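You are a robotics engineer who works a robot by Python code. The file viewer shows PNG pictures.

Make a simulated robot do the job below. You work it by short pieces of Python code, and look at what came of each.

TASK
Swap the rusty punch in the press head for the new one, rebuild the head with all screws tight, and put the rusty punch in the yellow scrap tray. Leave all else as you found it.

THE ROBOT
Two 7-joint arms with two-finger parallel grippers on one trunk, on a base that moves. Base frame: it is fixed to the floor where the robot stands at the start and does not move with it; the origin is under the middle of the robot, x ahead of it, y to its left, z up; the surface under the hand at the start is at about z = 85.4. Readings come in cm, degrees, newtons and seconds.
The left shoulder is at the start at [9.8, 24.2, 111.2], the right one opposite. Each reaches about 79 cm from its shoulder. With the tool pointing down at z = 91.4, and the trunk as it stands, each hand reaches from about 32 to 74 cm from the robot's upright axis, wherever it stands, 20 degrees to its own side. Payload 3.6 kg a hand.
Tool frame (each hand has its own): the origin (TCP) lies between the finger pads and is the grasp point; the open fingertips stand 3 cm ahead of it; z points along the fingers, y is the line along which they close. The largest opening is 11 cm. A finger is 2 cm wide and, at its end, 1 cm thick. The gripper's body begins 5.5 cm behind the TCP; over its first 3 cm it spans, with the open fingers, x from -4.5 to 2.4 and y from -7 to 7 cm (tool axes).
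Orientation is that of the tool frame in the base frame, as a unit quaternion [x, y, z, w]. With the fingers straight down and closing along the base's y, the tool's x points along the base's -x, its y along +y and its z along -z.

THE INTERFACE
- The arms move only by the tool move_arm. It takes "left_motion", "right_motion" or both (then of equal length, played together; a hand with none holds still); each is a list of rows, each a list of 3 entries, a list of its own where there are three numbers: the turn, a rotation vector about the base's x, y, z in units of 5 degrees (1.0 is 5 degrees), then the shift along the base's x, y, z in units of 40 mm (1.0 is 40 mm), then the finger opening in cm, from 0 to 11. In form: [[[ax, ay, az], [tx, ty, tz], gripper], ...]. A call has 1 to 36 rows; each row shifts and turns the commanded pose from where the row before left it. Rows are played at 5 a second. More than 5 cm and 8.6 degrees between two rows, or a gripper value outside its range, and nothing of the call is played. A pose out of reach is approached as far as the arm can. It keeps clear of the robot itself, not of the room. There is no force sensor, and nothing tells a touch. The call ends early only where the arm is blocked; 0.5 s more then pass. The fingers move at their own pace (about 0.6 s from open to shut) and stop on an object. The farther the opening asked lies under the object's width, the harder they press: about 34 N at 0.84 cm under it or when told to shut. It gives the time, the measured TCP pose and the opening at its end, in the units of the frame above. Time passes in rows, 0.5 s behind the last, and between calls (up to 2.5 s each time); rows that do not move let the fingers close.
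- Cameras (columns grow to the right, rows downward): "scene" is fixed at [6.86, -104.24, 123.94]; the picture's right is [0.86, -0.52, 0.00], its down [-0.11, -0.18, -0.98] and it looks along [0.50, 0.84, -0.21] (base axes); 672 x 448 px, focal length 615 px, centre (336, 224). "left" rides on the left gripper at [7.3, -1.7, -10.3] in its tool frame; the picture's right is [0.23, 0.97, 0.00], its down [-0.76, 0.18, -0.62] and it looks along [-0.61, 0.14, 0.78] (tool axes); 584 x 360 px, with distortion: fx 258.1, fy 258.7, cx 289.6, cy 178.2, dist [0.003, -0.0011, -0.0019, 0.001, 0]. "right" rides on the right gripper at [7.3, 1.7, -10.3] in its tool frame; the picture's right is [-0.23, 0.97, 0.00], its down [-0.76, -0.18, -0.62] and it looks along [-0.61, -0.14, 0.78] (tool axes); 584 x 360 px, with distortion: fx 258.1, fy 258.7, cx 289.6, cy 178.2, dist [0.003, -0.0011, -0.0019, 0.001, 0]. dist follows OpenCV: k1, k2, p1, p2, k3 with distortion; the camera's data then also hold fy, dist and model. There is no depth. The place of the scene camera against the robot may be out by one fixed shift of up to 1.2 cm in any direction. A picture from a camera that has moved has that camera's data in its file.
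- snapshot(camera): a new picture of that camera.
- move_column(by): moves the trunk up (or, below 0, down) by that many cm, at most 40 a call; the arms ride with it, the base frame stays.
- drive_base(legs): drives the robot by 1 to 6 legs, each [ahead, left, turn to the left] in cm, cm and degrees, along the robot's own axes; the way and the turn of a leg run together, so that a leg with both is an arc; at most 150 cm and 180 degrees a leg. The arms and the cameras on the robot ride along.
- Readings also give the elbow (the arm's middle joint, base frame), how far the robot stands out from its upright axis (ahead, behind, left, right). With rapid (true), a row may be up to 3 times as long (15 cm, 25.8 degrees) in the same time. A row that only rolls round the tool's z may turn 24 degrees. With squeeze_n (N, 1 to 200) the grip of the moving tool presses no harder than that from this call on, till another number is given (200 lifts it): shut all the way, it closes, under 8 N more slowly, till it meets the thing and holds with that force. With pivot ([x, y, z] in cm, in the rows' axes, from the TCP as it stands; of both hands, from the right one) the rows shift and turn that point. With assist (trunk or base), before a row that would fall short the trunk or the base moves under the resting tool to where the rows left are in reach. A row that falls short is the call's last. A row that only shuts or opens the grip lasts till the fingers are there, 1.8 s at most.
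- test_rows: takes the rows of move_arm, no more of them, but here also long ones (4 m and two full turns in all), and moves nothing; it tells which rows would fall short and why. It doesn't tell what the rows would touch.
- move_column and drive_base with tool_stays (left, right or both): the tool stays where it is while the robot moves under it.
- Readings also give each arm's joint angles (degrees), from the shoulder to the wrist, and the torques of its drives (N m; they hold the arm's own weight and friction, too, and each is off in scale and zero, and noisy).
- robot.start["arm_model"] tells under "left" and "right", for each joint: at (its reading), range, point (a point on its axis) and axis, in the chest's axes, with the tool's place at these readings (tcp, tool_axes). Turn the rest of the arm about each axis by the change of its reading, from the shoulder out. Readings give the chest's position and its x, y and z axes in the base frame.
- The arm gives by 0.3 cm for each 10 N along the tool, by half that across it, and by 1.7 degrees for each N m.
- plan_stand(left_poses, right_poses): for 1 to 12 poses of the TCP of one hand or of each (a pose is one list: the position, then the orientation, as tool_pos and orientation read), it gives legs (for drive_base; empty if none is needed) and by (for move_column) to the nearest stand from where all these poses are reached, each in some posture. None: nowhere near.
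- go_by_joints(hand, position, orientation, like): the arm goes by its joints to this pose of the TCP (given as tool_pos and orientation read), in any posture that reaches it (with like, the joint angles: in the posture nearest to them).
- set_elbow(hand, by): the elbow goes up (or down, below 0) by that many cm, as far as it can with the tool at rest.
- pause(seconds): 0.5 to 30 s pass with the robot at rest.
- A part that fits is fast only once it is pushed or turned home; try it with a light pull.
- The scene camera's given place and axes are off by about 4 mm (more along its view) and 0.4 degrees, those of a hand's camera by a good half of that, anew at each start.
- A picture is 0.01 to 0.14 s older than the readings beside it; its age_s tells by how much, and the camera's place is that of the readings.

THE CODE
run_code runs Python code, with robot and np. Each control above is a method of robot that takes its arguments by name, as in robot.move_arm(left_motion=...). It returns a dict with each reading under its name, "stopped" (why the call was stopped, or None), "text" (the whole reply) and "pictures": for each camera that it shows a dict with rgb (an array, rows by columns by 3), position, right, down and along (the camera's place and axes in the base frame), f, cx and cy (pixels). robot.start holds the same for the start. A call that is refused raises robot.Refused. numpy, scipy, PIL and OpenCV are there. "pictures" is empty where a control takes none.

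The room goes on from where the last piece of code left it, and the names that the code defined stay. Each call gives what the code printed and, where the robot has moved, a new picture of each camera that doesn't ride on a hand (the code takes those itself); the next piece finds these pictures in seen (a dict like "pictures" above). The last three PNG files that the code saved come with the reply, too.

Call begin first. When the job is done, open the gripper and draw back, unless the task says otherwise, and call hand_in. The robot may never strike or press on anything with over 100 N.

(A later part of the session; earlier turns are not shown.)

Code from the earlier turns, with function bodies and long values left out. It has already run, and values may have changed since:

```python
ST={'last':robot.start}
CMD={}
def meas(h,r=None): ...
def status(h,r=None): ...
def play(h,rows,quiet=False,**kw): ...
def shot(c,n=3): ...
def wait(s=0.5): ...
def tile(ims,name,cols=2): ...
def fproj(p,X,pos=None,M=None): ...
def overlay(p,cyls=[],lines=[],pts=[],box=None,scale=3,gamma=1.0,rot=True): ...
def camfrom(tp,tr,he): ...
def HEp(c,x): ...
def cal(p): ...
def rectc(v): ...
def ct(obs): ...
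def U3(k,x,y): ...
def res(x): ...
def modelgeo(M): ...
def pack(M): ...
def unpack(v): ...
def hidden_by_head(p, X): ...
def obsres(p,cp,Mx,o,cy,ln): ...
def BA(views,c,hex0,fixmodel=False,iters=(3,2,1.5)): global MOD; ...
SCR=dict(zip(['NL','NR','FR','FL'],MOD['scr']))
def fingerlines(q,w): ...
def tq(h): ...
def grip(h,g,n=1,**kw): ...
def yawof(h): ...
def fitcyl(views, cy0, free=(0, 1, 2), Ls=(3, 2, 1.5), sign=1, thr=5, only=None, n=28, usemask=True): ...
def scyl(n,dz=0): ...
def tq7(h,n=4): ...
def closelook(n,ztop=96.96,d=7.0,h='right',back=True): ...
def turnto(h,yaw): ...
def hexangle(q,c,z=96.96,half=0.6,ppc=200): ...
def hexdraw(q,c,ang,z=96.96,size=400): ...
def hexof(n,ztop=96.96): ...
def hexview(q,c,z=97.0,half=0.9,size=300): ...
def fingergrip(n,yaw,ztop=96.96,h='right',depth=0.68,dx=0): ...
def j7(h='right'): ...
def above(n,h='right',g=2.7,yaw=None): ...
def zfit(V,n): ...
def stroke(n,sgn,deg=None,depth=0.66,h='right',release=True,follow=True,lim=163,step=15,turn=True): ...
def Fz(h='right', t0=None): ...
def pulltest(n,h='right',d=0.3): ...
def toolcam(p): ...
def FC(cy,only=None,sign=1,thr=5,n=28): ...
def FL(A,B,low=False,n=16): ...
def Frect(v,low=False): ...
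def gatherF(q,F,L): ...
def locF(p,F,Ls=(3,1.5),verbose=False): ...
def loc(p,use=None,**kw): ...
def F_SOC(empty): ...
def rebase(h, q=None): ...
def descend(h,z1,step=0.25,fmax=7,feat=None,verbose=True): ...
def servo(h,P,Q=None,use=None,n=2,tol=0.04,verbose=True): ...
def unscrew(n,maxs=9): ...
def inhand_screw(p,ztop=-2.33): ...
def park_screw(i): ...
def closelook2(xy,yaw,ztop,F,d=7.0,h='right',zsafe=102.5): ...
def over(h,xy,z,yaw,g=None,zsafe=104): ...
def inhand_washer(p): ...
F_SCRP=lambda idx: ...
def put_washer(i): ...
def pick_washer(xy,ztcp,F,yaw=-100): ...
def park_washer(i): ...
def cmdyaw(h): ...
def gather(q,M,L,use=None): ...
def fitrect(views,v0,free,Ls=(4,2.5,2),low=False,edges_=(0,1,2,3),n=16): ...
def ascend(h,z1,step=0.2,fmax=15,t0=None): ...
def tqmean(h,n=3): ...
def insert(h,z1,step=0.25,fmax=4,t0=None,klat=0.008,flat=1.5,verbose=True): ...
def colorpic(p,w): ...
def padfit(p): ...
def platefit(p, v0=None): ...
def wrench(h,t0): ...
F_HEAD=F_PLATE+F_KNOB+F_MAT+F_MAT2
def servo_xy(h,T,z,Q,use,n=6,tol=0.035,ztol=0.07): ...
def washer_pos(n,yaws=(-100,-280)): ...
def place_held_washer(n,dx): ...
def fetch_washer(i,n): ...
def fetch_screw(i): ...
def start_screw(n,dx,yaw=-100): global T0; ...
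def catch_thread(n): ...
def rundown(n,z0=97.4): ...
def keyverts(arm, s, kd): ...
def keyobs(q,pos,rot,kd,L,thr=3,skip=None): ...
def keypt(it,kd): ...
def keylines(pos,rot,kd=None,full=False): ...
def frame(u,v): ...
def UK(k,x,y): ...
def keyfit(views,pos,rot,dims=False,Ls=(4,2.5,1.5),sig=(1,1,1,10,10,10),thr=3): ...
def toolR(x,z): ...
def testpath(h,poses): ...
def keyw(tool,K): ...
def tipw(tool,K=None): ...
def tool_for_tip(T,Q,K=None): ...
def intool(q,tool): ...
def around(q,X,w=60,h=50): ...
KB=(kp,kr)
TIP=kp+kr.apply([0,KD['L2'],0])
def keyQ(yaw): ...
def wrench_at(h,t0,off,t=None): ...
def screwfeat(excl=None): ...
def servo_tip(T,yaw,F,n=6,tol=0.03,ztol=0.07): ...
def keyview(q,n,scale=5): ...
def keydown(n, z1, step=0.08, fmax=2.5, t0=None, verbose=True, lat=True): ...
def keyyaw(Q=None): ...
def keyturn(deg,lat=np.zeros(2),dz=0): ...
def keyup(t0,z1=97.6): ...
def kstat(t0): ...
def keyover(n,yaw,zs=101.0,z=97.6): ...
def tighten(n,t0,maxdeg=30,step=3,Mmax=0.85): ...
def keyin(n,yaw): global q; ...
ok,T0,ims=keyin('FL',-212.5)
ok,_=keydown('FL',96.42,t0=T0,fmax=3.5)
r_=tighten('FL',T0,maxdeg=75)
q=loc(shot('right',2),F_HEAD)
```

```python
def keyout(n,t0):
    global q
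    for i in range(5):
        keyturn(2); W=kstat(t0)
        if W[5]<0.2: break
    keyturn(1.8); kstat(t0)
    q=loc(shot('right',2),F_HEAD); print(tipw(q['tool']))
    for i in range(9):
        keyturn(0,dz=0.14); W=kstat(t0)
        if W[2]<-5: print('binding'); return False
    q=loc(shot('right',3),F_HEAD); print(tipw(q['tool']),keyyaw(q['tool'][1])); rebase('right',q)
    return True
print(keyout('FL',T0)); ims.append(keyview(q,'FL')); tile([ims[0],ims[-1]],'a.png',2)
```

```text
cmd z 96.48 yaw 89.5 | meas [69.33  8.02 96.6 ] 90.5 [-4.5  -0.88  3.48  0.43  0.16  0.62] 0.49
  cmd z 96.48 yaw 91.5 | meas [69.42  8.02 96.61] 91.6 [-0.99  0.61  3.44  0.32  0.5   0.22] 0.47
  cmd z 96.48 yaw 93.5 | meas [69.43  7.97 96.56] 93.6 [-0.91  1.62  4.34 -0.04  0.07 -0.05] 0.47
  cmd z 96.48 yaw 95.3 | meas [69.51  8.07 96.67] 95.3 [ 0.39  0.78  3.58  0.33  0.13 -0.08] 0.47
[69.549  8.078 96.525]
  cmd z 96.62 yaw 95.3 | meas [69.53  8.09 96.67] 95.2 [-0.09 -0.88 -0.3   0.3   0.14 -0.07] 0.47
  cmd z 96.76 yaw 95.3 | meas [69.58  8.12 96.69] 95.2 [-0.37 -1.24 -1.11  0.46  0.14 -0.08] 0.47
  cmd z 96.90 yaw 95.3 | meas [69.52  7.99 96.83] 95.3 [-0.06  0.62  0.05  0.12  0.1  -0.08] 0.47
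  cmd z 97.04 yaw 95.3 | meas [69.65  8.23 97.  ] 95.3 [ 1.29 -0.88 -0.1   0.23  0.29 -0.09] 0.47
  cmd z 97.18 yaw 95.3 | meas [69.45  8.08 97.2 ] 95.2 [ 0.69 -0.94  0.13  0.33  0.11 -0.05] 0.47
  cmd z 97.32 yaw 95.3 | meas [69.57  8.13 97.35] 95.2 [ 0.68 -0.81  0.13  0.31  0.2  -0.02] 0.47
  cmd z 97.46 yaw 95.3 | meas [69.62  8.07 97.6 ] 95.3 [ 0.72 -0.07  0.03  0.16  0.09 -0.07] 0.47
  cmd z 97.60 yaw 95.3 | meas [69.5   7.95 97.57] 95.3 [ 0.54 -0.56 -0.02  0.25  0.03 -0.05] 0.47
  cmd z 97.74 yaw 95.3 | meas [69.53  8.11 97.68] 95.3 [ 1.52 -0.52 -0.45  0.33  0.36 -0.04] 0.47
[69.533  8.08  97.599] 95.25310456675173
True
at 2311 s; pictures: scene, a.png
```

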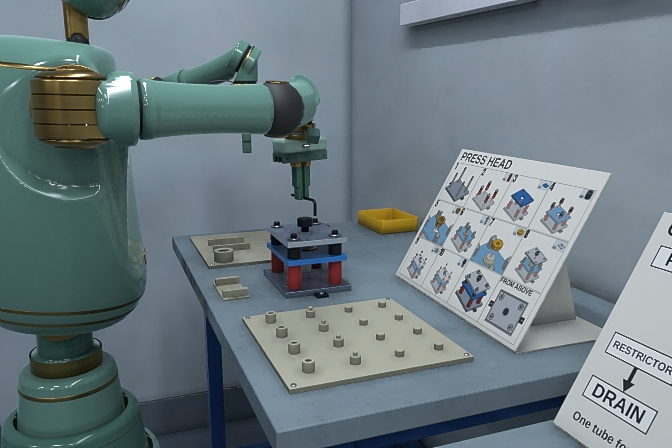

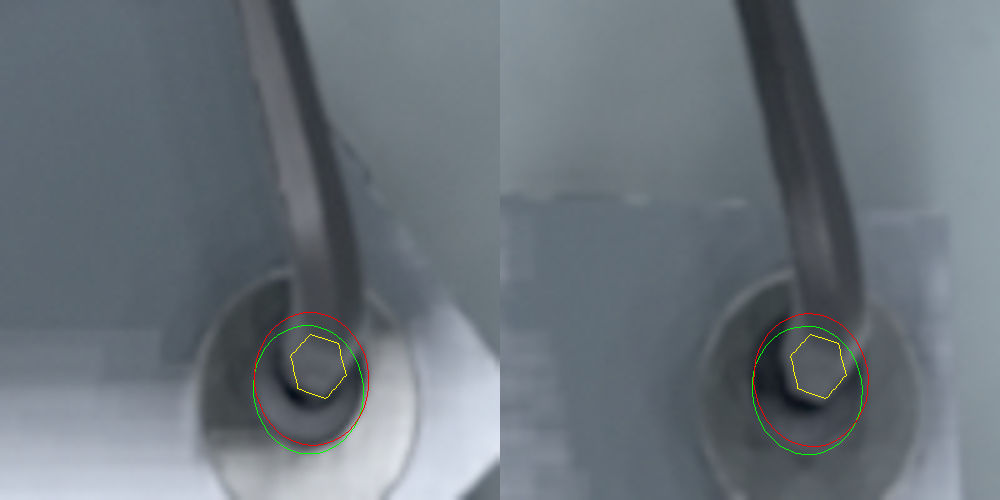

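```python
STOP={'NR':-107.5,'FL':91.4}
q,e,er=keyover('FR',-75.5); print(e,er,j7('right')); status('right')
s=shot('scene',4); kp,kr=keyw(q['tool'],KB)
uv=fproj(s,kp)[0]; b=(int(uv[0]-30),int(uv[1]-25),int(uv[0]+40),int(uv[1]+35))
tile([keyview(q,'FR'),overlay(s,[],keylines(kp,kr),box=b,scale=8,rot=False),overlay(s,box=b,scale=8,rot=False)],'a.png',3)
```

```text
[0.09  0.035 0.028] [-0.045 -0.259 -0.177] -88.9
right t=2327.0 pos [ 68.79  -8.67 103.45] err [-0.05   0.035  0.067] rerr [ 0.006  0.027 -0.044] w 0.47 stopped None
at 2327 s; pictures: scene, a.png
```

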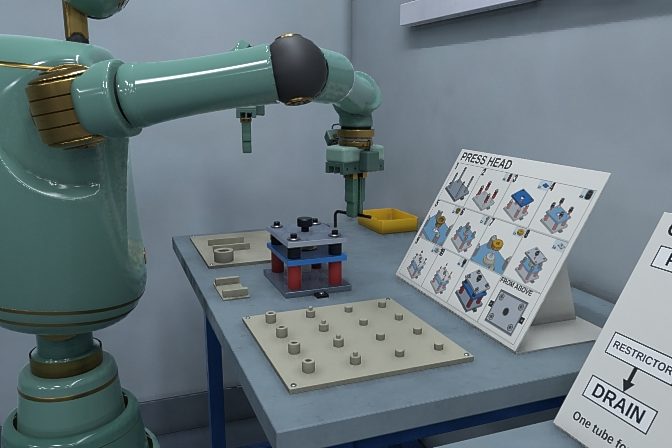

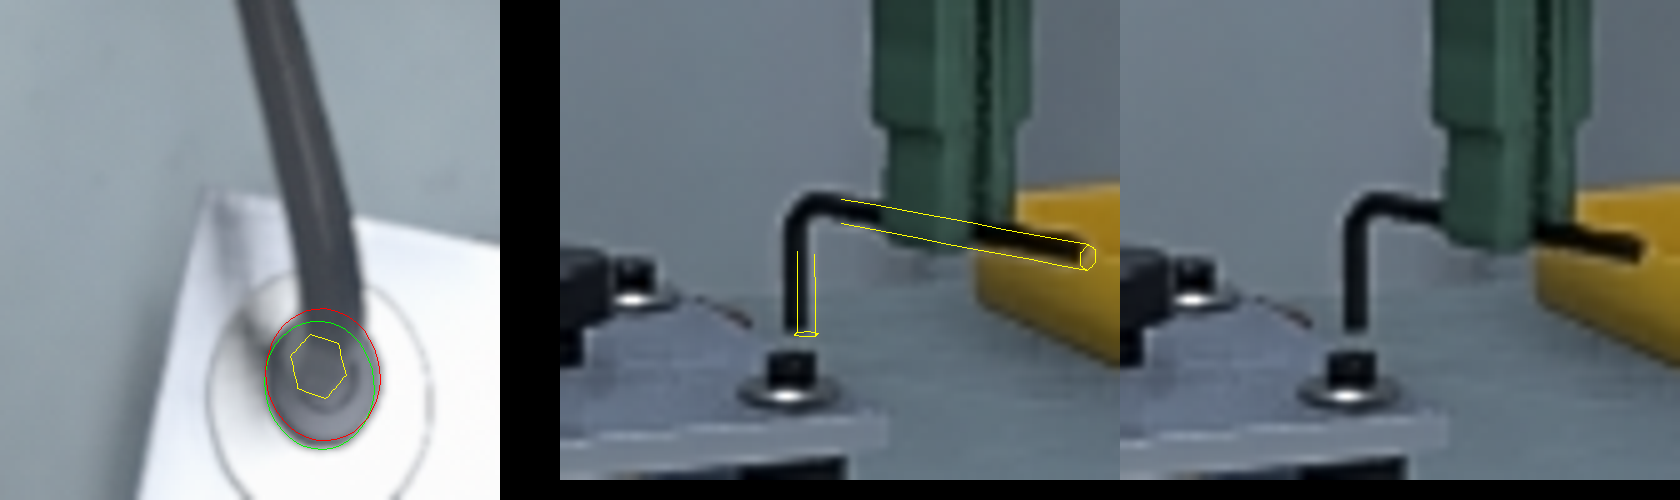

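```python
ok,T0,ims=keyin('FR',-75.5)
tile(ims,'a.png',3)
```

```text
[-0.006  0.018  0.032] [ 0.155  0.126 -0.022]
  z 97.15 meas tip [67.5  -3.78 97.18] [-0.57 -0.31  0.75 -0.01 -0.12 -0.03]
  z 97.07 meas tip [67.44 -3.65 97.03] [-0.04 -0.65  0.48  0.15  0.09  0.02]
  z 96.99 meas tip [67.4  -3.68 96.98] [-0.56  0.92  0.6  -0.26 -0.07 -0.05]
  z 96.91 meas tip [67.41 -3.65 97.  ] [-1.29  0.12  1.43  0.03 -0.2  -0.05]
  z 96.83 meas tip [67.47 -3.7  96.99] [-1.3   0.41  0.28  0.16 -0.04 -0.03]
  z 96.75 meas tip [67.44 -3.69 96.71] [-1.91  0.26 -0.06  0.08 -0.21 -0.06]
  z 96.67 meas tip [67.38 -3.7  96.77] [-1.31  0.25  0.54 -0.03 -0.04 -0.04]
  z 96.59 meas tip [67.38 -3.45 96.6 ] [-1.09  0.28  0.62  0.03 -0.08 -0.03]
  z 96.56 meas tip [67.4  -3.45 96.6 ] [-1.06 -0.12  0.89  0.07  0.05  0.01]
True [67.391 -3.726 96.591]
at 2339 s; pictures: scene, a.png
```

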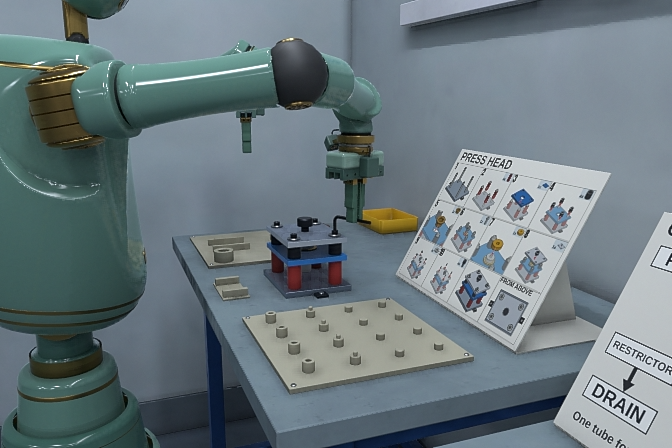

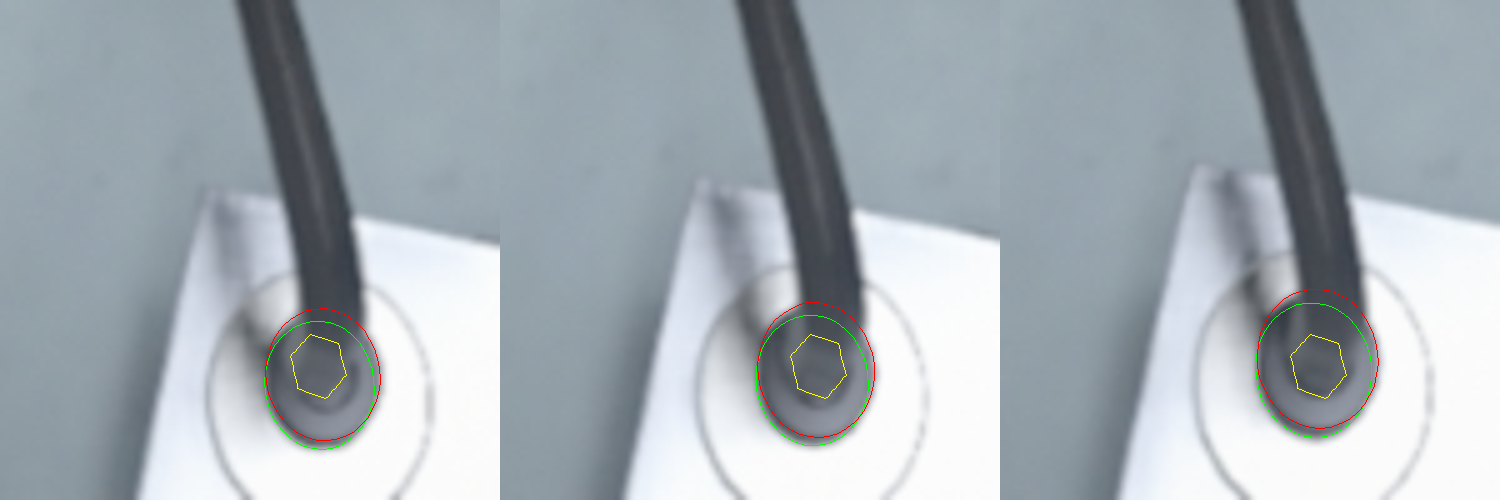

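```python
keyturn(0,dz=-0.05)
r_=tighten('FR',T0,maxdeg=90)
q=loc(shot('right',2),F_HEAD); print(r_,tipw(q['tool']),j7('right')); ims.append(keyview(q,'FR')); tile(ims[-2:],'a.png',2)
```

```text
3.0 cmd -78.5 meas -78.2 [-0.68  0.21  1.94 -0.12 -0.06 -0.01] j7t 0.19 w 0.47
    6.0 cmd -81.5 meas -81.1 [-0.57 -0.67  1.66 -0.02  0.08  0.13] j7t 0.34 w 0.47
    9.0 cmd -84.5 meas -84.0 [ 0.48  0.12  1.95 -0.31  0.14  0.27] j7t 0.41 w 0.47
   12.0 cmd -87.5 meas -87.3 [ 2.33  0.81  1.91 -0.07  0.19  0.28] j7t 0.33 w 0.47
   15.0 cmd -90.5 meas -90.0 [ 3.02  0.84  1.34 -0.03  0.3   0.3 ] j7t 0.32 w 0.47
   18.0 cmd -93.5 meas -93.1 [ 2.97  0.75  1.55 -0.09  0.21  0.3 ] j7t 0.32 w 0.47
   21.0 cmd -96.5 meas -96.2 [ 0.89  1.33  1.88 -0.02 -0.08  0.16] j7t 0.29 w 0.47
   24.0 cmd -99.5 meas -98.8 [ 0.34  2.43  1.59 -0.14 -0.12  0.25] j7t 0.42 w 0.47
   27.0 cmd -102.5 meas -101.9 [ 1.09  2.09  1.38 -0.2  -0.15  0.2 ] j7t 0.33 w 0.47
   30.0 cmd -105.5 meas -105.2 [2.59 1.24 2.18 0.22 0.34 0.38] j7t 0.45 w 0.47
   33.0 cmd -108.5 meas -108.0 [ 1.56 -0.25  2.67 -0.16 -0.02  0.23] j7t 0.32 w 0.47
   36.0 cmd -111.5 meas -111.3 [ 3.24 -0.4   2.27 -0.01  0.25  0.37] j7t 0.38 w 0.47
   39.0 cmd -114.5 meas -114.0 [ 1.94 -0.13  2.49 -0.21  0.07  0.28] j7t 0.35 w 0.47
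   42.0 cmd -117.5 meas -117.2 [ 3.82  0.44 -0.11  0.12  0.17  0.36] j7t 0.37 w 0.47
   45.0 cmd -120.5 meas -120.1 [ 3.08 -0.87 -0.2  -0.11  0.09  0.27] j7t 0.28 w 0.47
   48.0 cmd -123.5 meas -122.6 [ 5.79 -2.32  2.23 -0.07  0.39  0.88] j7t 0.74 w 0.5
True [67.525 -3.791 96.587] -34.6
at 2349 s; pictures: scene, a.png
```

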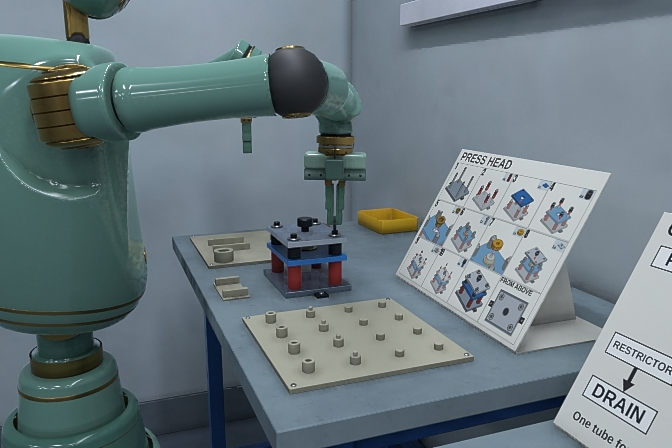

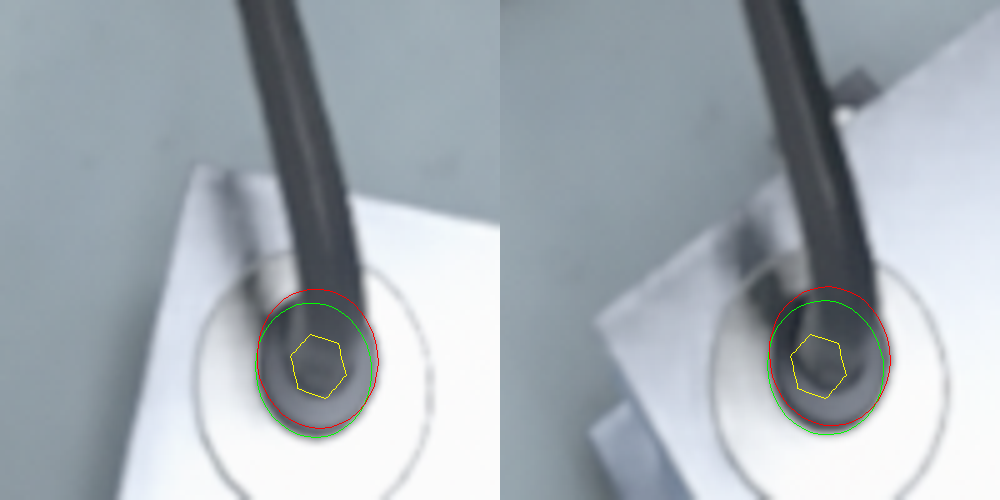

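```python
keyturn(-1.5); kstat(T0); wait(); kstat(T0)
print(keyout('FR',T0)); ims.append(keyview(q,'FR')); tile([ims[0],ims[-1]],'a.png',2)
```

```text
cmd z 96.51 yaw -125.0 | meas [67.58 -3.73 96.61] -123.5 [ 5.45 -4.33  0.43  0.19  0.08  1.06] 0.52
  cmd z 96.51 yaw -125.0 | meas [67.57 -3.74 96.6 ] -123.6 [ 5.78 -4.15  0.54  0.17  0.25  1.01] 0.53
  cmd z 96.51 yaw -123.0 | meas [67.5 -3.7 96.6] -122.5 [ 3.06 -2.92  2.52 -0.01  0.32  0.6 ] 0.5
  cmd z 96.51 yaw -121.0 | meas [67.45 -3.69 96.52] -120.8 [-0.93 -1.69  2.73  0.08 -0.    0.11] 0.47
  cmd z 96.51 yaw -119.2 | meas [67.49 -3.71 96.59] -119.3 [ 0.98  0.35  1.71 -0.01  0.34  0.03] 0.47
[67.437 -3.733 96.6  ]
  cmd z 96.65 yaw -119.2 | meas [67.48 -3.7  96.59] -119.2 [-0.08 -0.15  0.35  0.06  0.2   0.04] 0.47
  cmd z 96.79 yaw -119.2 | meas [67.48 -3.7  96.6 ] -119.2 [ 1.95  3.06 -3.27 -0.06  0.29  0.05] 0.47
  cmd z 96.93 yaw -119.2 | meas [67.55 -3.7  96.66] -119.2 [ 1.43  2.85 -2.74 -0.11  0.32  0.07] 0.47
  cmd z 97.07 yaw -119.2 | meas [67.45 -3.66 97.  ] -119.2 [ 1.58  2.67 -2.58  0.02  0.31  0.09] 0.47
  cmd z 97.21 yaw -119.2 | meas [67.33 -3.72 97.21] -119.2 [ 0.28 -1.    0.72  0.17  0.09  0.05] 0.47
  cmd z 97.35 yaw -119.2 | meas [67.44 -3.74 97.4 ] -119.3 [ 0.27 -0.84  0.19  0.14 -0.03 -0.02] 0.47
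  cmd z 97.49 yaw -119.2 | meas [67.52 -3.81 97.54] -119.3 [-0.03 -0.89  0.51  0.16 -0.04 -0.01] 0.47
  cmd z 97.63 yaw -119.2 | meas [67.54 -3.66 97.55] -119.3 [ 1.02 -1.21  0.15  0.3   0.23  0.1 ] 0.47
  cmd z 97.77 yaw -119.2 | meas [67.49 -3.75 97.72] -119.3 [ 0.47 -0.78  0.49  0.12  0.1   0.02] 0.47
[67.475 -3.81  97.788] -119.23638921400088
True
at 2356 s; pictures: scene, a.png
```

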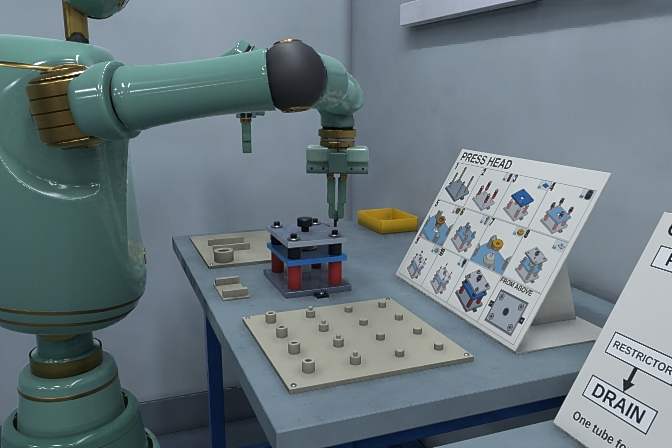

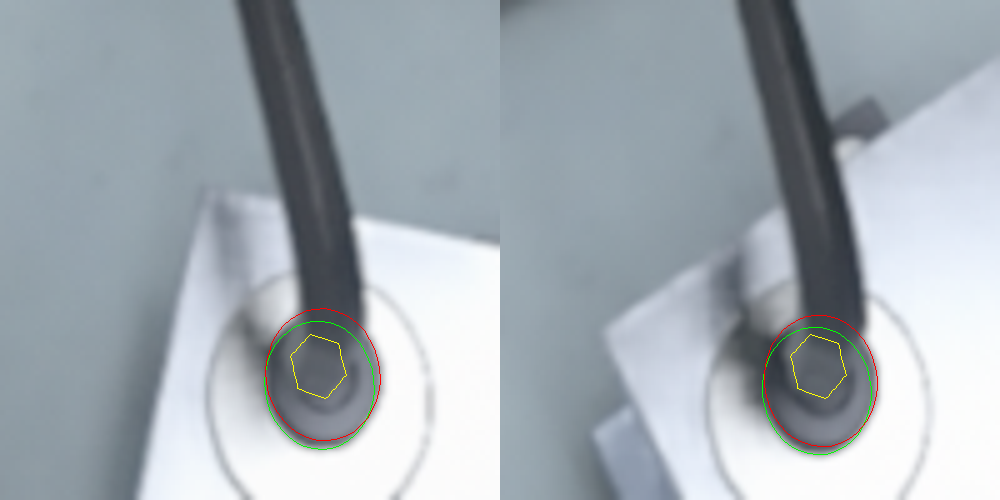

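```python
STOP['FR']=-120.8
for y0 in (-89.7,-149.7):
    L=[(CMD['right'][0]+[0,0,3.2],CMD['right'][1],1)]
    for yy,z in [(y0,101),(y0,96.55),(y0-30,96.55),(y0-60,96.55),(y0-90,96.55)]:
        L.append((tool_for_tip(np.r_[SCR['NL'][:2],z],keyQ(yy)),keyQ(yy),4))
    print(y0,testpath('right',L))
```

```text
every row is in reach
-89.7 None
every row is in reach
-149.7 None
at 2356 s; pictures: scene
```

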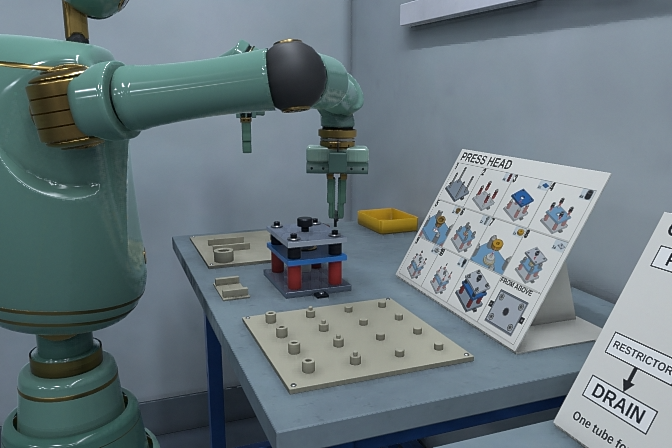

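```python
q,e,er=keyover('NL',-149.7); print(e,er,j7('right')); status('right')
assert np.abs(e).max()<0.2
ok,T0,ims=keyin('NL',-149.7)
s=shot('scene',4); kp,kr=keyw(q['tool'],KB)
uv=fproj(s,kp)[0]; b=(int(uv[0]-30),int(uv[1]-25),int(uv[0]+30),int(uv[1]+35))
tile(ims+[overlay(s,box=b,scale=8,rot=False)],'a.png',4)
```

```text
[ 0.032 -0.028 -0.091] [-0.329  0.228  0.117] 17.8
right t=2367.5 pos [ 56.87   7.01 103.32] err [0.017 0.17  0.034] rerr [0.04  0.041 0.004] w 0.47 stopped None
[-0.005 -0.021  0.003] [ 0.086  0.023 -0.405]
  z 97.12 meas tip [61.29  9.54 97.07] [-0.31 -0.96  0.79  0.16 -0.01  0.03]
  z 97.04 meas tip [61.33  9.51 97.18] [-0.05 -0.64  1.2   0.01  0.03 -0.  ]
  z 96.96 meas tip [61.32  9.52 97.06] [ 0.22 -0.57  0.83  0.03  0.19  0.06]
  z 96.88 meas tip [61.16  9.59 97.01] [-0.02 -0.8   4.61 -0.18  0.18  0.02]
  contact [-0.29 -0.52  3.15 -0.08 -0.04 -0.03]
False [61.293  9.545 97.01 ]
at 2373 s; pictures: scene, a.png
```

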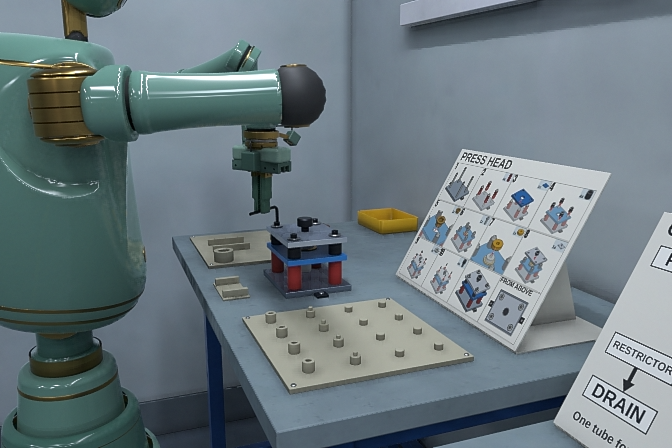

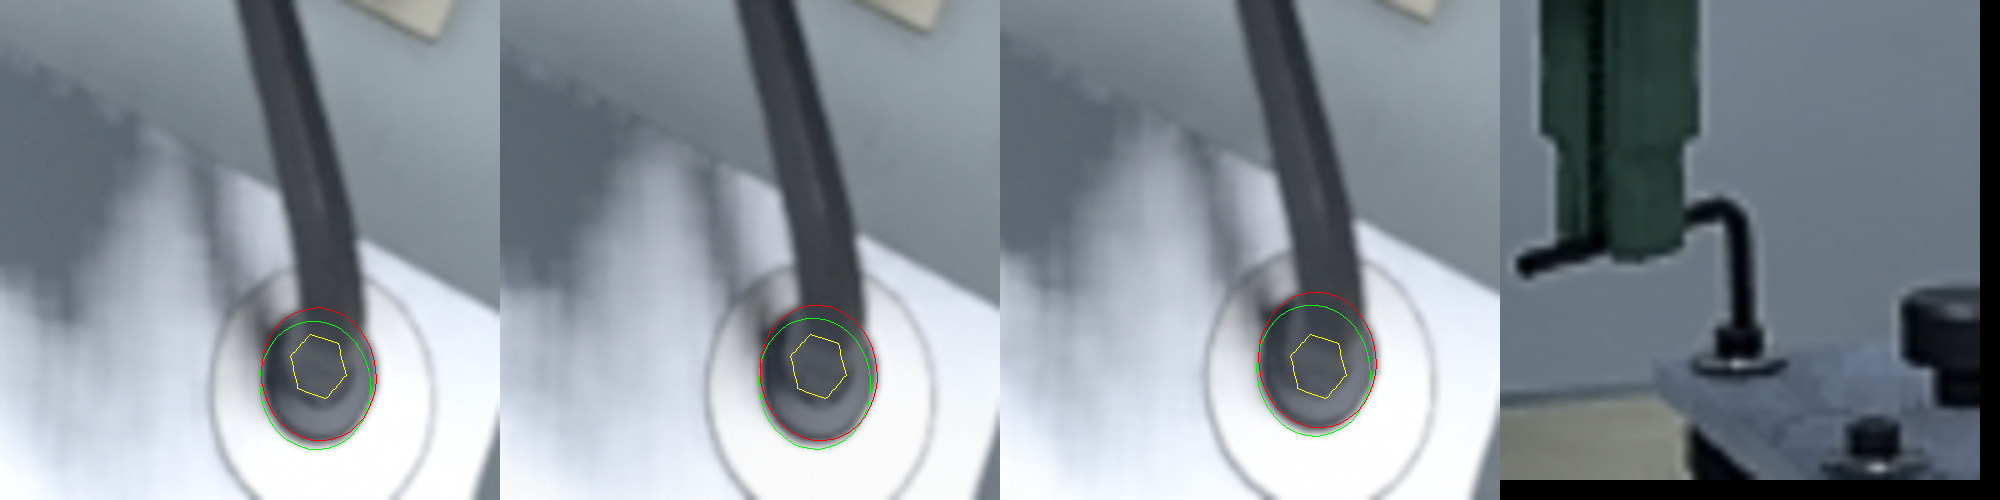

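```python
keyturn(0,dz=0.25); kstat(T0)
for i in range(3):
    q=loc(shot('right',3),F_HEAD); T=tipw(q['tool']); e=SCR['NL'][:2]+np.array([-0.02,0])-T[:2]; print(T,e)
    if np.abs(e).max()<0.025: break
    keyturn(0,lat=e*0.7); wait()
rebase('right',q); ims=[keyview(q,'NL')]
ok,T0=keydown('NL',96.54,step=0.1)
q=loc(shot('right',3),F_HEAD); print(ok,tipw(q['tool'])); ims.append(keyview(q,'NL')); tile(ims,'a.png',2)
```

```text
cmd z 97.13 yaw -150.1 | meas [61.23  9.65 97.14] -150.1 [-0.13 -0.75 -0.27  0.23  0.03  0.06] 0.47
[61.248  9.531 97.14 ] [-0.051 -0.011]
[61.265  9.534 97.152] [-0.068 -0.015]
[61.18   9.484 97.091] [0.016 0.035]
  z 96.99 meas tip [61.28  9.49 97.07] [-0.49 -1.    1.    0.13 -0.06  0.03]
  z 96.89 meas tip [61.2   9.63 96.98] [ 0.1   0.23  1.67 -0.2   0.21  0.02]
  z 96.79 meas tip [61.14  9.6  96.89] [-0.99 -0.21 -0.08  0.22 -0.14 -0.02]
  z 96.69 meas tip [61.14  9.61 96.88] [-2.35 -1.09  1.9   0.17 -0.06  0.01]
  z 96.59 meas tip [61.23  9.61 96.77] [-0.56  1.23  0.99 -0.05 -0.01 -0.01]
  z 96.54 meas tip [61.23  9.61 96.77] [-0.39  1.63  0.36 -0.04 -0.02 -0.04]
True [61.18   9.54  96.667]
at 2381 s; pictures: scene, a.png
```

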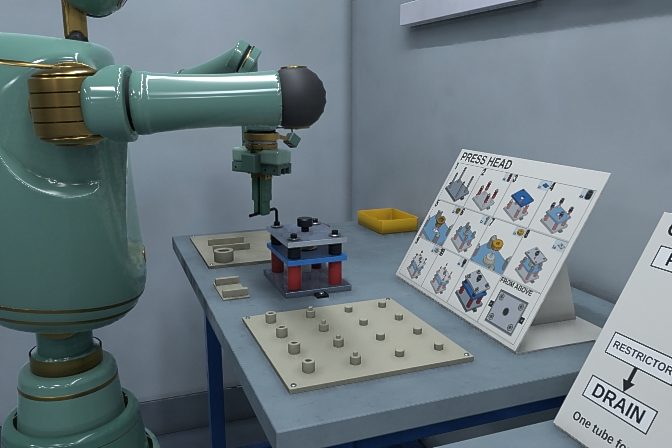

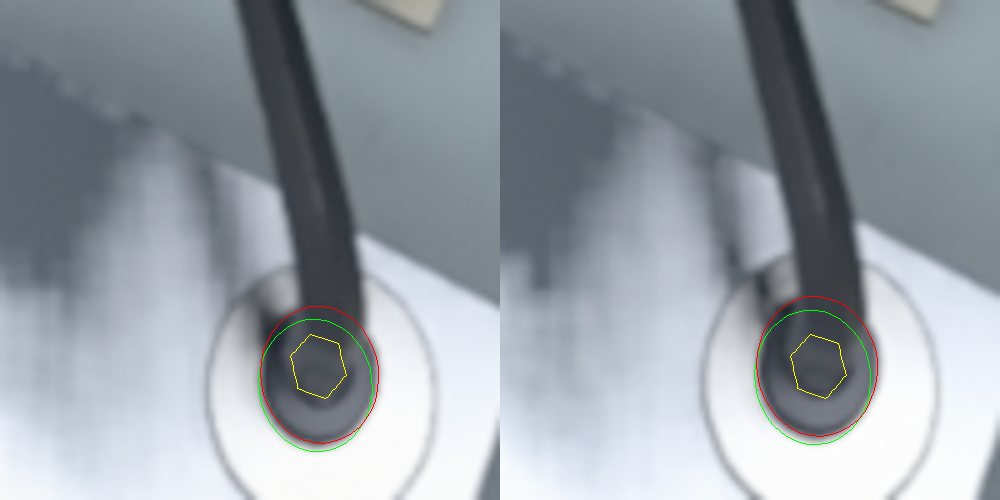

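```python
keyturn(0,dz=-0.1); kstat(T0)
r_=tighten('NL',T0,maxdeg=90)
q=loc(shot('right',2),F_HEAD); print(r_,tipw(q['tool']),j7('right')); ims.append(keyview(q,'NL')); tile(ims[-2:],'a.png',2)
```

```text
cmd z 96.44 yaw -150.1 | meas [61.18  9.63 96.55] -150.1 [-1.06 -0.11  1.54  0.14  0.14  0.05] 0.47
    3.0 cmd -153.1 meas -152.8 [ 0.21  0.41  1.25 -0.13  0.15  0.01] j7t 0.19 w 0.47
    6.0 cmd -156.1 meas -155.6 [ 1.21 -1.54  1.65  0.15 -0.02  0.13] j7t 0.20 w 0.47
    9.0 cmd -159.1 meas -158.5 [ 1.34 -2.03  1.96  0.25  0.17  0.28] j7t 0.33 w 0.47
   12.0 cmd -162.1 meas -161.5 [ 1.63 -0.74  1.83 -0.21  0.27  0.24] j7t 0.35 w 0.47
   15.0 cmd -165.1 meas -164.6 [ 2.02 -0.94  1.6  -0.27  0.24  0.24] j7t 0.34 w 0.47
   18.0 cmd -168.1 meas -167.6 [ 0.52 -2.46  1.65  0.25  0.28  0.31] j7t 0.35 w 0.47
   21.0 cmd -171.1 meas -170.6 [-0.39 -2.64  1.86  0.03  0.15  0.3 ] j7t 0.34 w 0.47
   24.0 cmd -174.1 meas -173.5 [ 3.16 -1.48  1.24 -0.05  0.45  0.25] j7t 0.33 w 0.47
   27.0 cmd -177.1 meas -176.6 [ 1.39 -3.12  2.2   0.12  0.42  0.31] j7t 0.32 w 0.47
   30.0 cmd 179.9 meas -179.4 [ 1.9  -0.05  1.61 -0.09  0.44  0.27] j7t 0.44 w 0.47
   33.0 cmd 176.9 meas 177.5 [ 1.64 -2.03  2.11  0.06  0.08  0.26] j7t 0.33 w 0.47
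   36.0 cmd 173.9 meas 174.8 [ 2.4  -1.88  1.92 -0.01  0.36  0.32] j7t 0.41 w 0.47
   39.0 cmd 170.9 meas 171.9 [ 2.07 -3.14  2.08  0.18  0.17  0.48] j7t 0.51 w 0.47
   42.0 cmd 167.9 meas 169.5 [ 2.88 -7.98  3.78  0.16  0.62  1.08] j7t 0.87 w 0.55
True [61.174  9.272 96.529] 60.7
at 2389 s; pictures: scene, a.png
```

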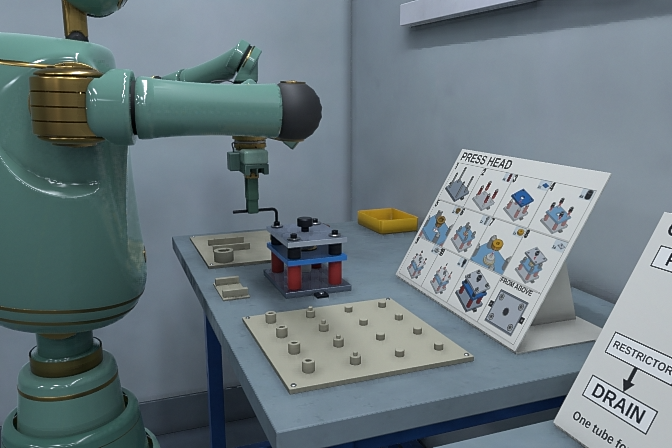

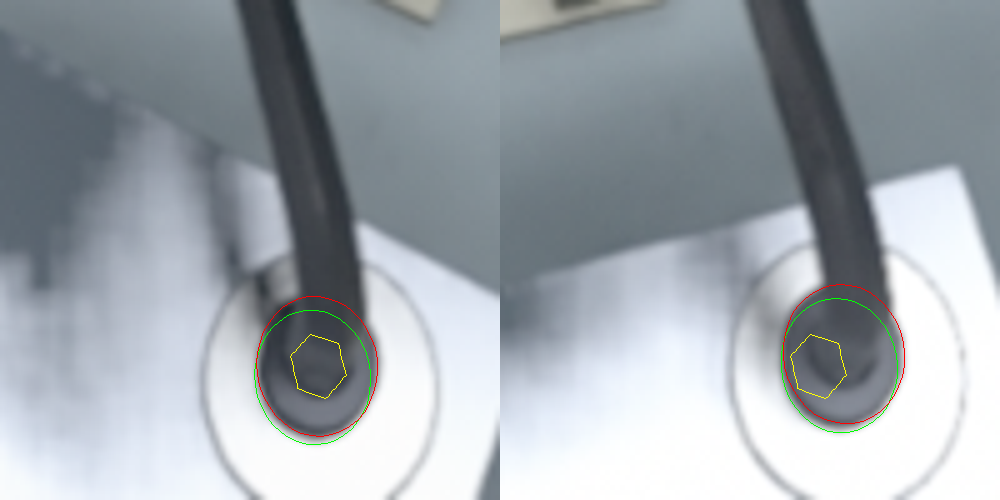

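```python
STOP['NL']=172.3
print(keyout('NL',T0)); ims.append(keyview(q,'NL')); 
s=shot('scene',4); kp,kr=keyw(q['tool'],KB)
uv=fproj(s,kp)[0]; b=(int(uv[0]-50),int(uv[1]-25),int(uv[0]+20),int(uv[1]+35))
tile([ims[-1],overlay(s,[],keylines(kp,kr),box=b,scale=8,rot=False)],'a.png',2)
```

```text
cmd z 96.44 yaw 169.9 | meas [61.19  9.47 96.49] 170.9 [ 1.26 -5.13  2.58  0.33  0.22  0.65] 0.52
  cmd z 96.44 yaw 171.9 | meas [61.21  9.58 96.51] 172.2 [ 3.76 -1.26  2.23 -0.08  0.59  0.24] 0.48
  cmd z 96.44 yaw 173.9 | meas [61.17  9.61 96.56] 174.1 [ 3.76 -0.4  -1.2   0.22  0.11  0.02] 0.48
  cmd z 96.44 yaw 175.7 | meas [61.27  9.64 96.55] 175.9 [ 3.1   0.7   1.73 -0.11  0.29 -0.04] 0.48
[61.19   9.538 96.518]
  cmd z 96.58 yaw 175.7 | meas [61.28  9.64 96.55] 176.0 [ 3.63  0.32 -2.34  0.22 -0.03  0.01] 0.48
  cmd z 96.72 yaw 175.7 | meas [61.21  9.62 96.61] 176.0 [ 3.71  0.91 -3.07  0.11  0.04 -0.03] 0.48
  cmd z 96.86 yaw 175.7 | meas [61.19  9.66 96.84] 176.1 [ 2.36  2.1  -1.26 -0.05  0.36  0.01] 0.48
  cmd z 97.00 yaw 175.7 | meas [61.15  9.6  97.17] 176.0 [ 0.75 -0.47  0.29  0.27  0.29  0.04] 0.48
  cmd z 97.14 yaw 175.7 | meas [61.21  9.53 97.11] 175.9 [ 0.47 -0.86 -0.23  0.2   0.1   0.01] 0.48
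  cmd z 97.28 yaw 175.7 | meas [61.19  9.58 97.33] 175.9 [ 0.36 -0.85 -0.16  0.2   0.01  0.03] 0.48
  cmd z 97.42 yaw 175.7 | meas [61.21  9.69 97.65] 175.9 [ 0.99  0.65  0.97 -0.18  0.34 -0.02] 0.48
  cmd z 97.56 yaw 175.7 | meas [61.25  9.49 97.64] 175.9 [ 0.77 -0.05 -0.15  0.06  0.16 -0.01] 0.48
  cmd z 97.70 yaw 175.7 | meas [61.19  9.57 97.91] 175.9 [ 0.06 -0.91 -0.1   0.2  -0.06  0.  ] 0.48
[61.151  9.5   97.8  ] 175.89862829171284
True
at 2395 s; pictures: scene, a.png
```

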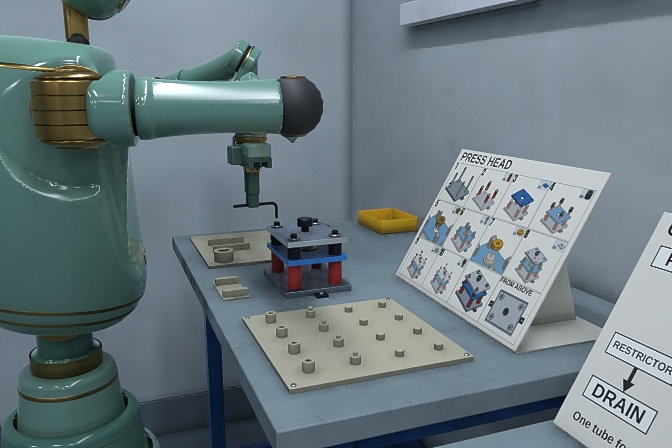

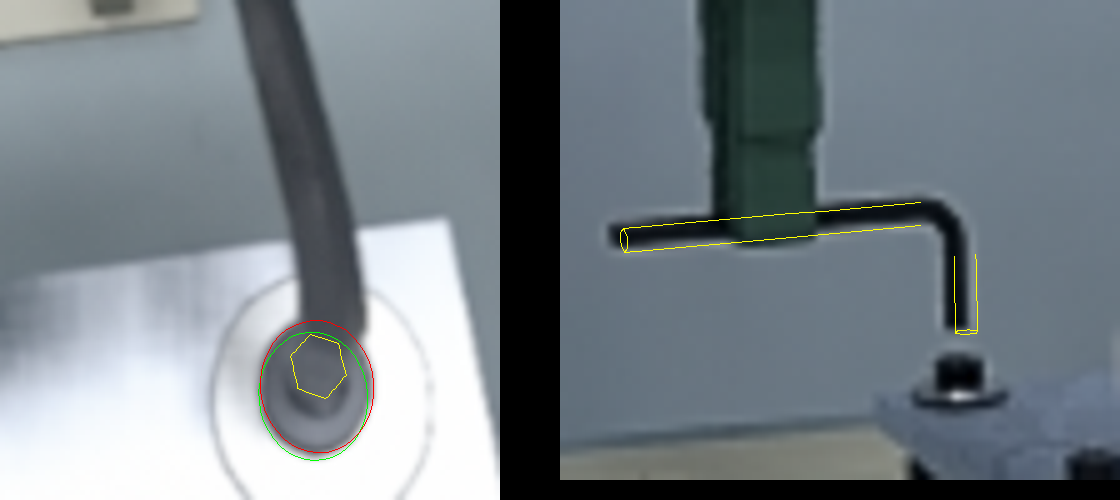

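```python
q,e,er=keyover('NR',-103.5); print(e,er,j7('right')); status('right')
assert np.abs(e).max()<0.2
ok,T0,ims=keyin('NR',-103.5)
tile(ims,'a.png',3)
```

```text
[-0.121 -0.032  0.088] [0.25  0.146 0.143] -43.4
right t=2408.0 pos [ 57.97  -7.45 103.41] err [ 0.049 -0.045 -0.003] rerr [-0.041  0.006  0.018] w 0.48 stopped None
[-0.036  0.027  0.036] [ 0.148  0.092 -0.198]
  z 97.16 meas tip [59.15 -2.31 97.31] [ 0.01 -0.05  0.05  0.03  0.    0.  ]
  z 97.08 meas tip [59.2  -2.29 97.07] [ 0.04 -0.79  0.56  0.11  0.1   0.04]
  z 97.00 meas tip [59.16 -2.25 97.03] [ 0.29 -0.96  0.79  0.18  0.18  0.06]
  z 96.92 meas tip [59.17 -2.24 97.03] [-1.63 -1.38  2.09  0.04 -0.14 -0.02]
  z 96.84 meas tip [59.27 -2.17 97.03] [-1.53 -1.17  3.57 -0.19 -0.09 -0.05]
  contact [-1.09 -1.    3.85 -0.08  0.07  0.02]
False [59.179 -2.259 97.015]
at 2418 s; pictures: scene, a.png
```

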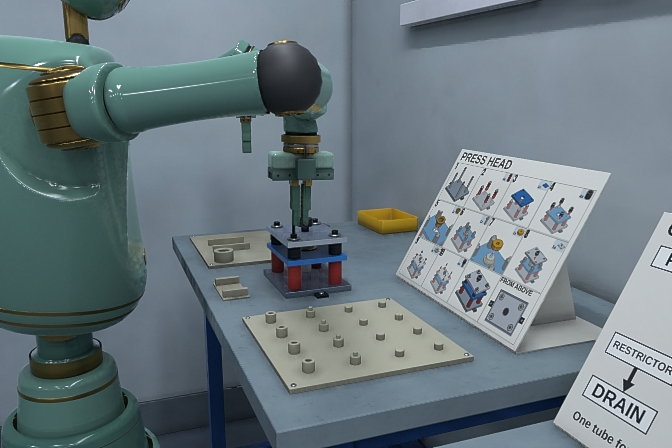

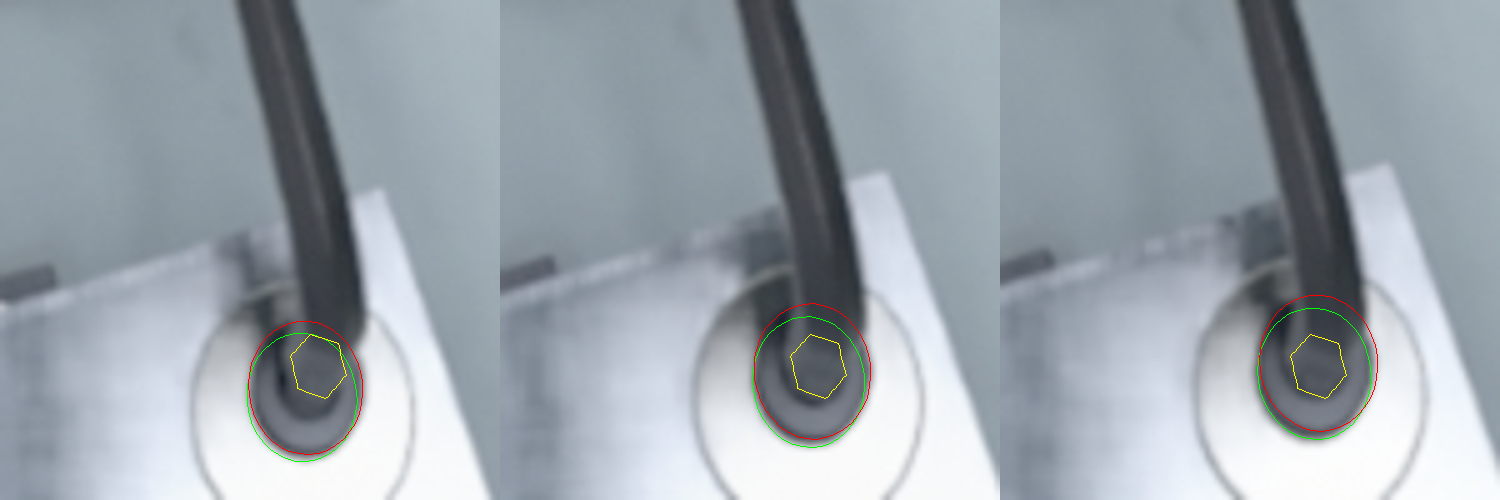

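```python
def retry(n,off=(0,0)):
    global q,T0,ims
    keyturn(0,dz=0.3); kstat(T0)
    for i in range(5):
        q=loc(shot('right',3),F_HEAD); T=tipw(q['tool']); e=SCR[n][:2]+np.array(off)-T[:2]; print(T,e)
        if np.abs(e).max()<0.03 or i==4: break
        keyturn(0,lat=e*0.7); wait()
    rebase('right',q); ims=[keyview(q,n)]
    ok,T0=keydown(n,96.52,step=0.12)
    q=loc(shot('right',3),F_HEAD); print(ok,tipw(q['tool'])); ims.append(keyview(q,n)); tile(ims,'a.png',2)
    return ok
retry('NR',(-0.01,-0.03))
```

```text
cmd z 97.14 yaw -103.7 | meas [59.23 -2.18 97.11] -103.7 [-0.34 -0.32 -0.71  0.18 -0.14 -0.03] 0.48
[59.202 -2.255 97.109] [-0.066 -0.076]
[59.092 -2.35  97.116] [0.044 0.02 ]
[59.17  -2.366 97.129] [-0.034  0.036]
[59.036 -2.342 97.145] [0.099 0.012]
[59.086 -2.345 97.094] [0.049 0.014]
  z 96.97 meas tip [59.09 -2.24 97.02] [ 0.02 -0.97  1.02  0.18  0.12  0.04]
  z 96.85 meas tip [59.13 -2.22 96.79] [-1.5  -0.19  0.85  0.16 -0.17 -0.07]
  z 96.73 meas tip [59.13 -2.21 96.76] [-1.77 -0.28  0.99  0.03 -0.16 -0.06]
  z 96.61 meas tip [59.16 -2.25 96.68] [-0.33 -1.38  0.88  0.17 -0.01 -0.  ]
  z 96.52 meas tip [59.16 -2.25 96.63] [-1.03 -0.81  0.85 -0.01 -0.07 -0.02]
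True [59.126 -2.278 96.634]
at 2427 s; pictures: scene, a.png
```

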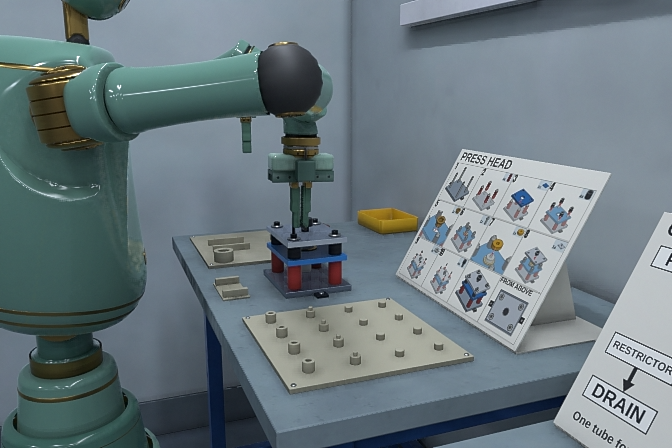

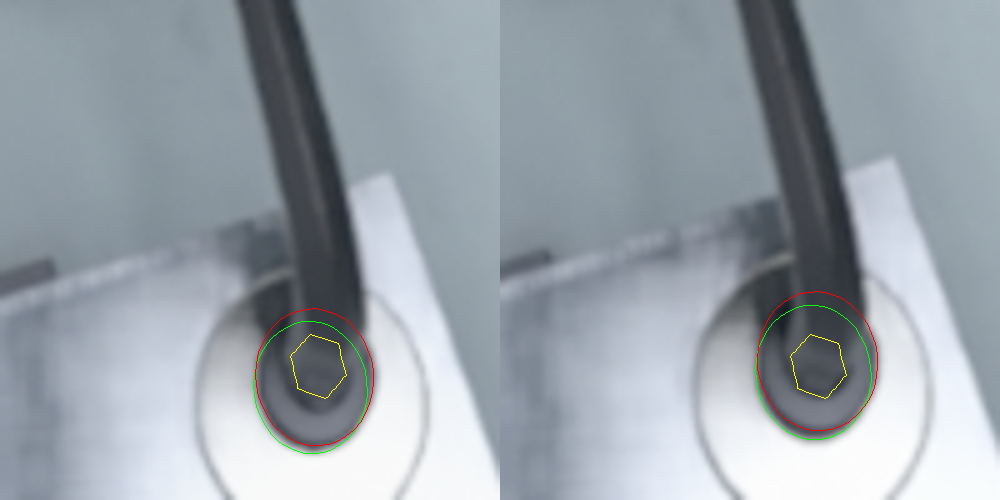

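```python
keyturn(0,dz=-0.06)
r_=tighten('NR',T0,maxdeg=30,step=2,Mmax=0.95); print(r_)
if r_:
    wait(); kstat(T0)
    print(keyout('NR',T0)); ims.append(keyview(q,'NR')); tile([ims[0],ims[-1]],'a.png',2)
```

```text
2.0 cmd -105.7 meas -105.4 [-0.55  0.31  1.08 -0.17  0.15 -0.  ] j7t 0.20 w 0.48
    4.0 cmd -107.7 meas -107.3 [ 0.67  1.53  1.15 -0.15  0.18  0.22] j7t 0.38 w 0.48
    6.0 cmd -109.7 meas -108.7 [ 2.73 -0.19  1.22 -0.15  0.02  0.5 ] j7t 0.53 w 0.49
    8.0 cmd -111.7 meas -110.6 [ 5.18 -2.1   1.63  0.08  0.08  0.97] j7t 0.85 w 0.53
True
  cmd z 96.46 yaw -111.7 | meas [59.36 -2.31 96.59] -110.6 [ 5.77 -2.21  1.4  -0.08  0.19  0.95] 0.53
  cmd z 96.46 yaw -109.7 | meas [59.22 -2.28 96.57] -109.0 [ 2.43 -0.74  1.24  0.04 -0.12  0.45] 0.52
  cmd z 96.46 yaw -107.7 | meas [59.1  -2.31 96.59] -107.7 [-0.28 -0.17  1.47 -0.16 -0.13  0.07] 0.48
  cmd z 96.46 yaw -105.9 | meas [59.14 -2.28 96.54] -106.0 [-1.59 -0.57  1.81  0.12 -0.19 -0.07] 0.48
[59.106 -2.299 96.571]
  cmd z 96.60 yaw -105.9 | meas [59.12 -2.28 96.54] -105.8 [-1.36  0.37 -0.98  0.19 -0.12  0.01] 0.48
  cmd z 96.74 yaw -105.9 | meas [59.31 -2.25 96.74] -105.9 [-2.6   1.31 -3.08  0.19 -0.21 -0.06] 0.48
  cmd z 96.88 yaw -105.9 | meas [59.2  -2.2  96.78] -105.9 [-0.38  2.93 -3.72 -0.02  0.14  0.03] 0.48
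  cmd z 97.02 yaw -105.9 | meas [59.27 -2.16 97.19] -106.1 [ 0.5  -0.02  0.42 -0.16  0.13  0.04] 0.48
  cmd z 97.16 yaw -105.9 | meas [59.18 -2.31 97.27] -106.1 [-1.24 -0.96  1.34  0.08 -0.22 -0.09] 0.48
  cmd z 97.30 yaw -105.9 | meas [59.12 -2.26 97.37] -106.1 [-0.36 -0.27 -0.54  0.11 -0.18 -0.06] 0.48
  cmd z 97.44 yaw -105.9 | meas [59.21 -2.24 97.5 ] -106.0 [ 0.35  0.58 -0.46 -0.07 -0.   -0.02] 0.48
  cmd z 97.58 yaw -105.9 | meas [59.18 -2.4  97.72] -106.0 [-0.96 -0.86  0.82  0.06 -0.27 -0.07] 0.48
  cmd z 97.72 yaw -105.9 | meas [59.18 -2.23 97.73] -105.9 [-0.8  -0.26 -0.28  0.07 -0.26 -0.07] 0.48
[59.12  -2.324 97.743] -105.93383049223947
True
at 2438 s; pictures: scene, a.png
```

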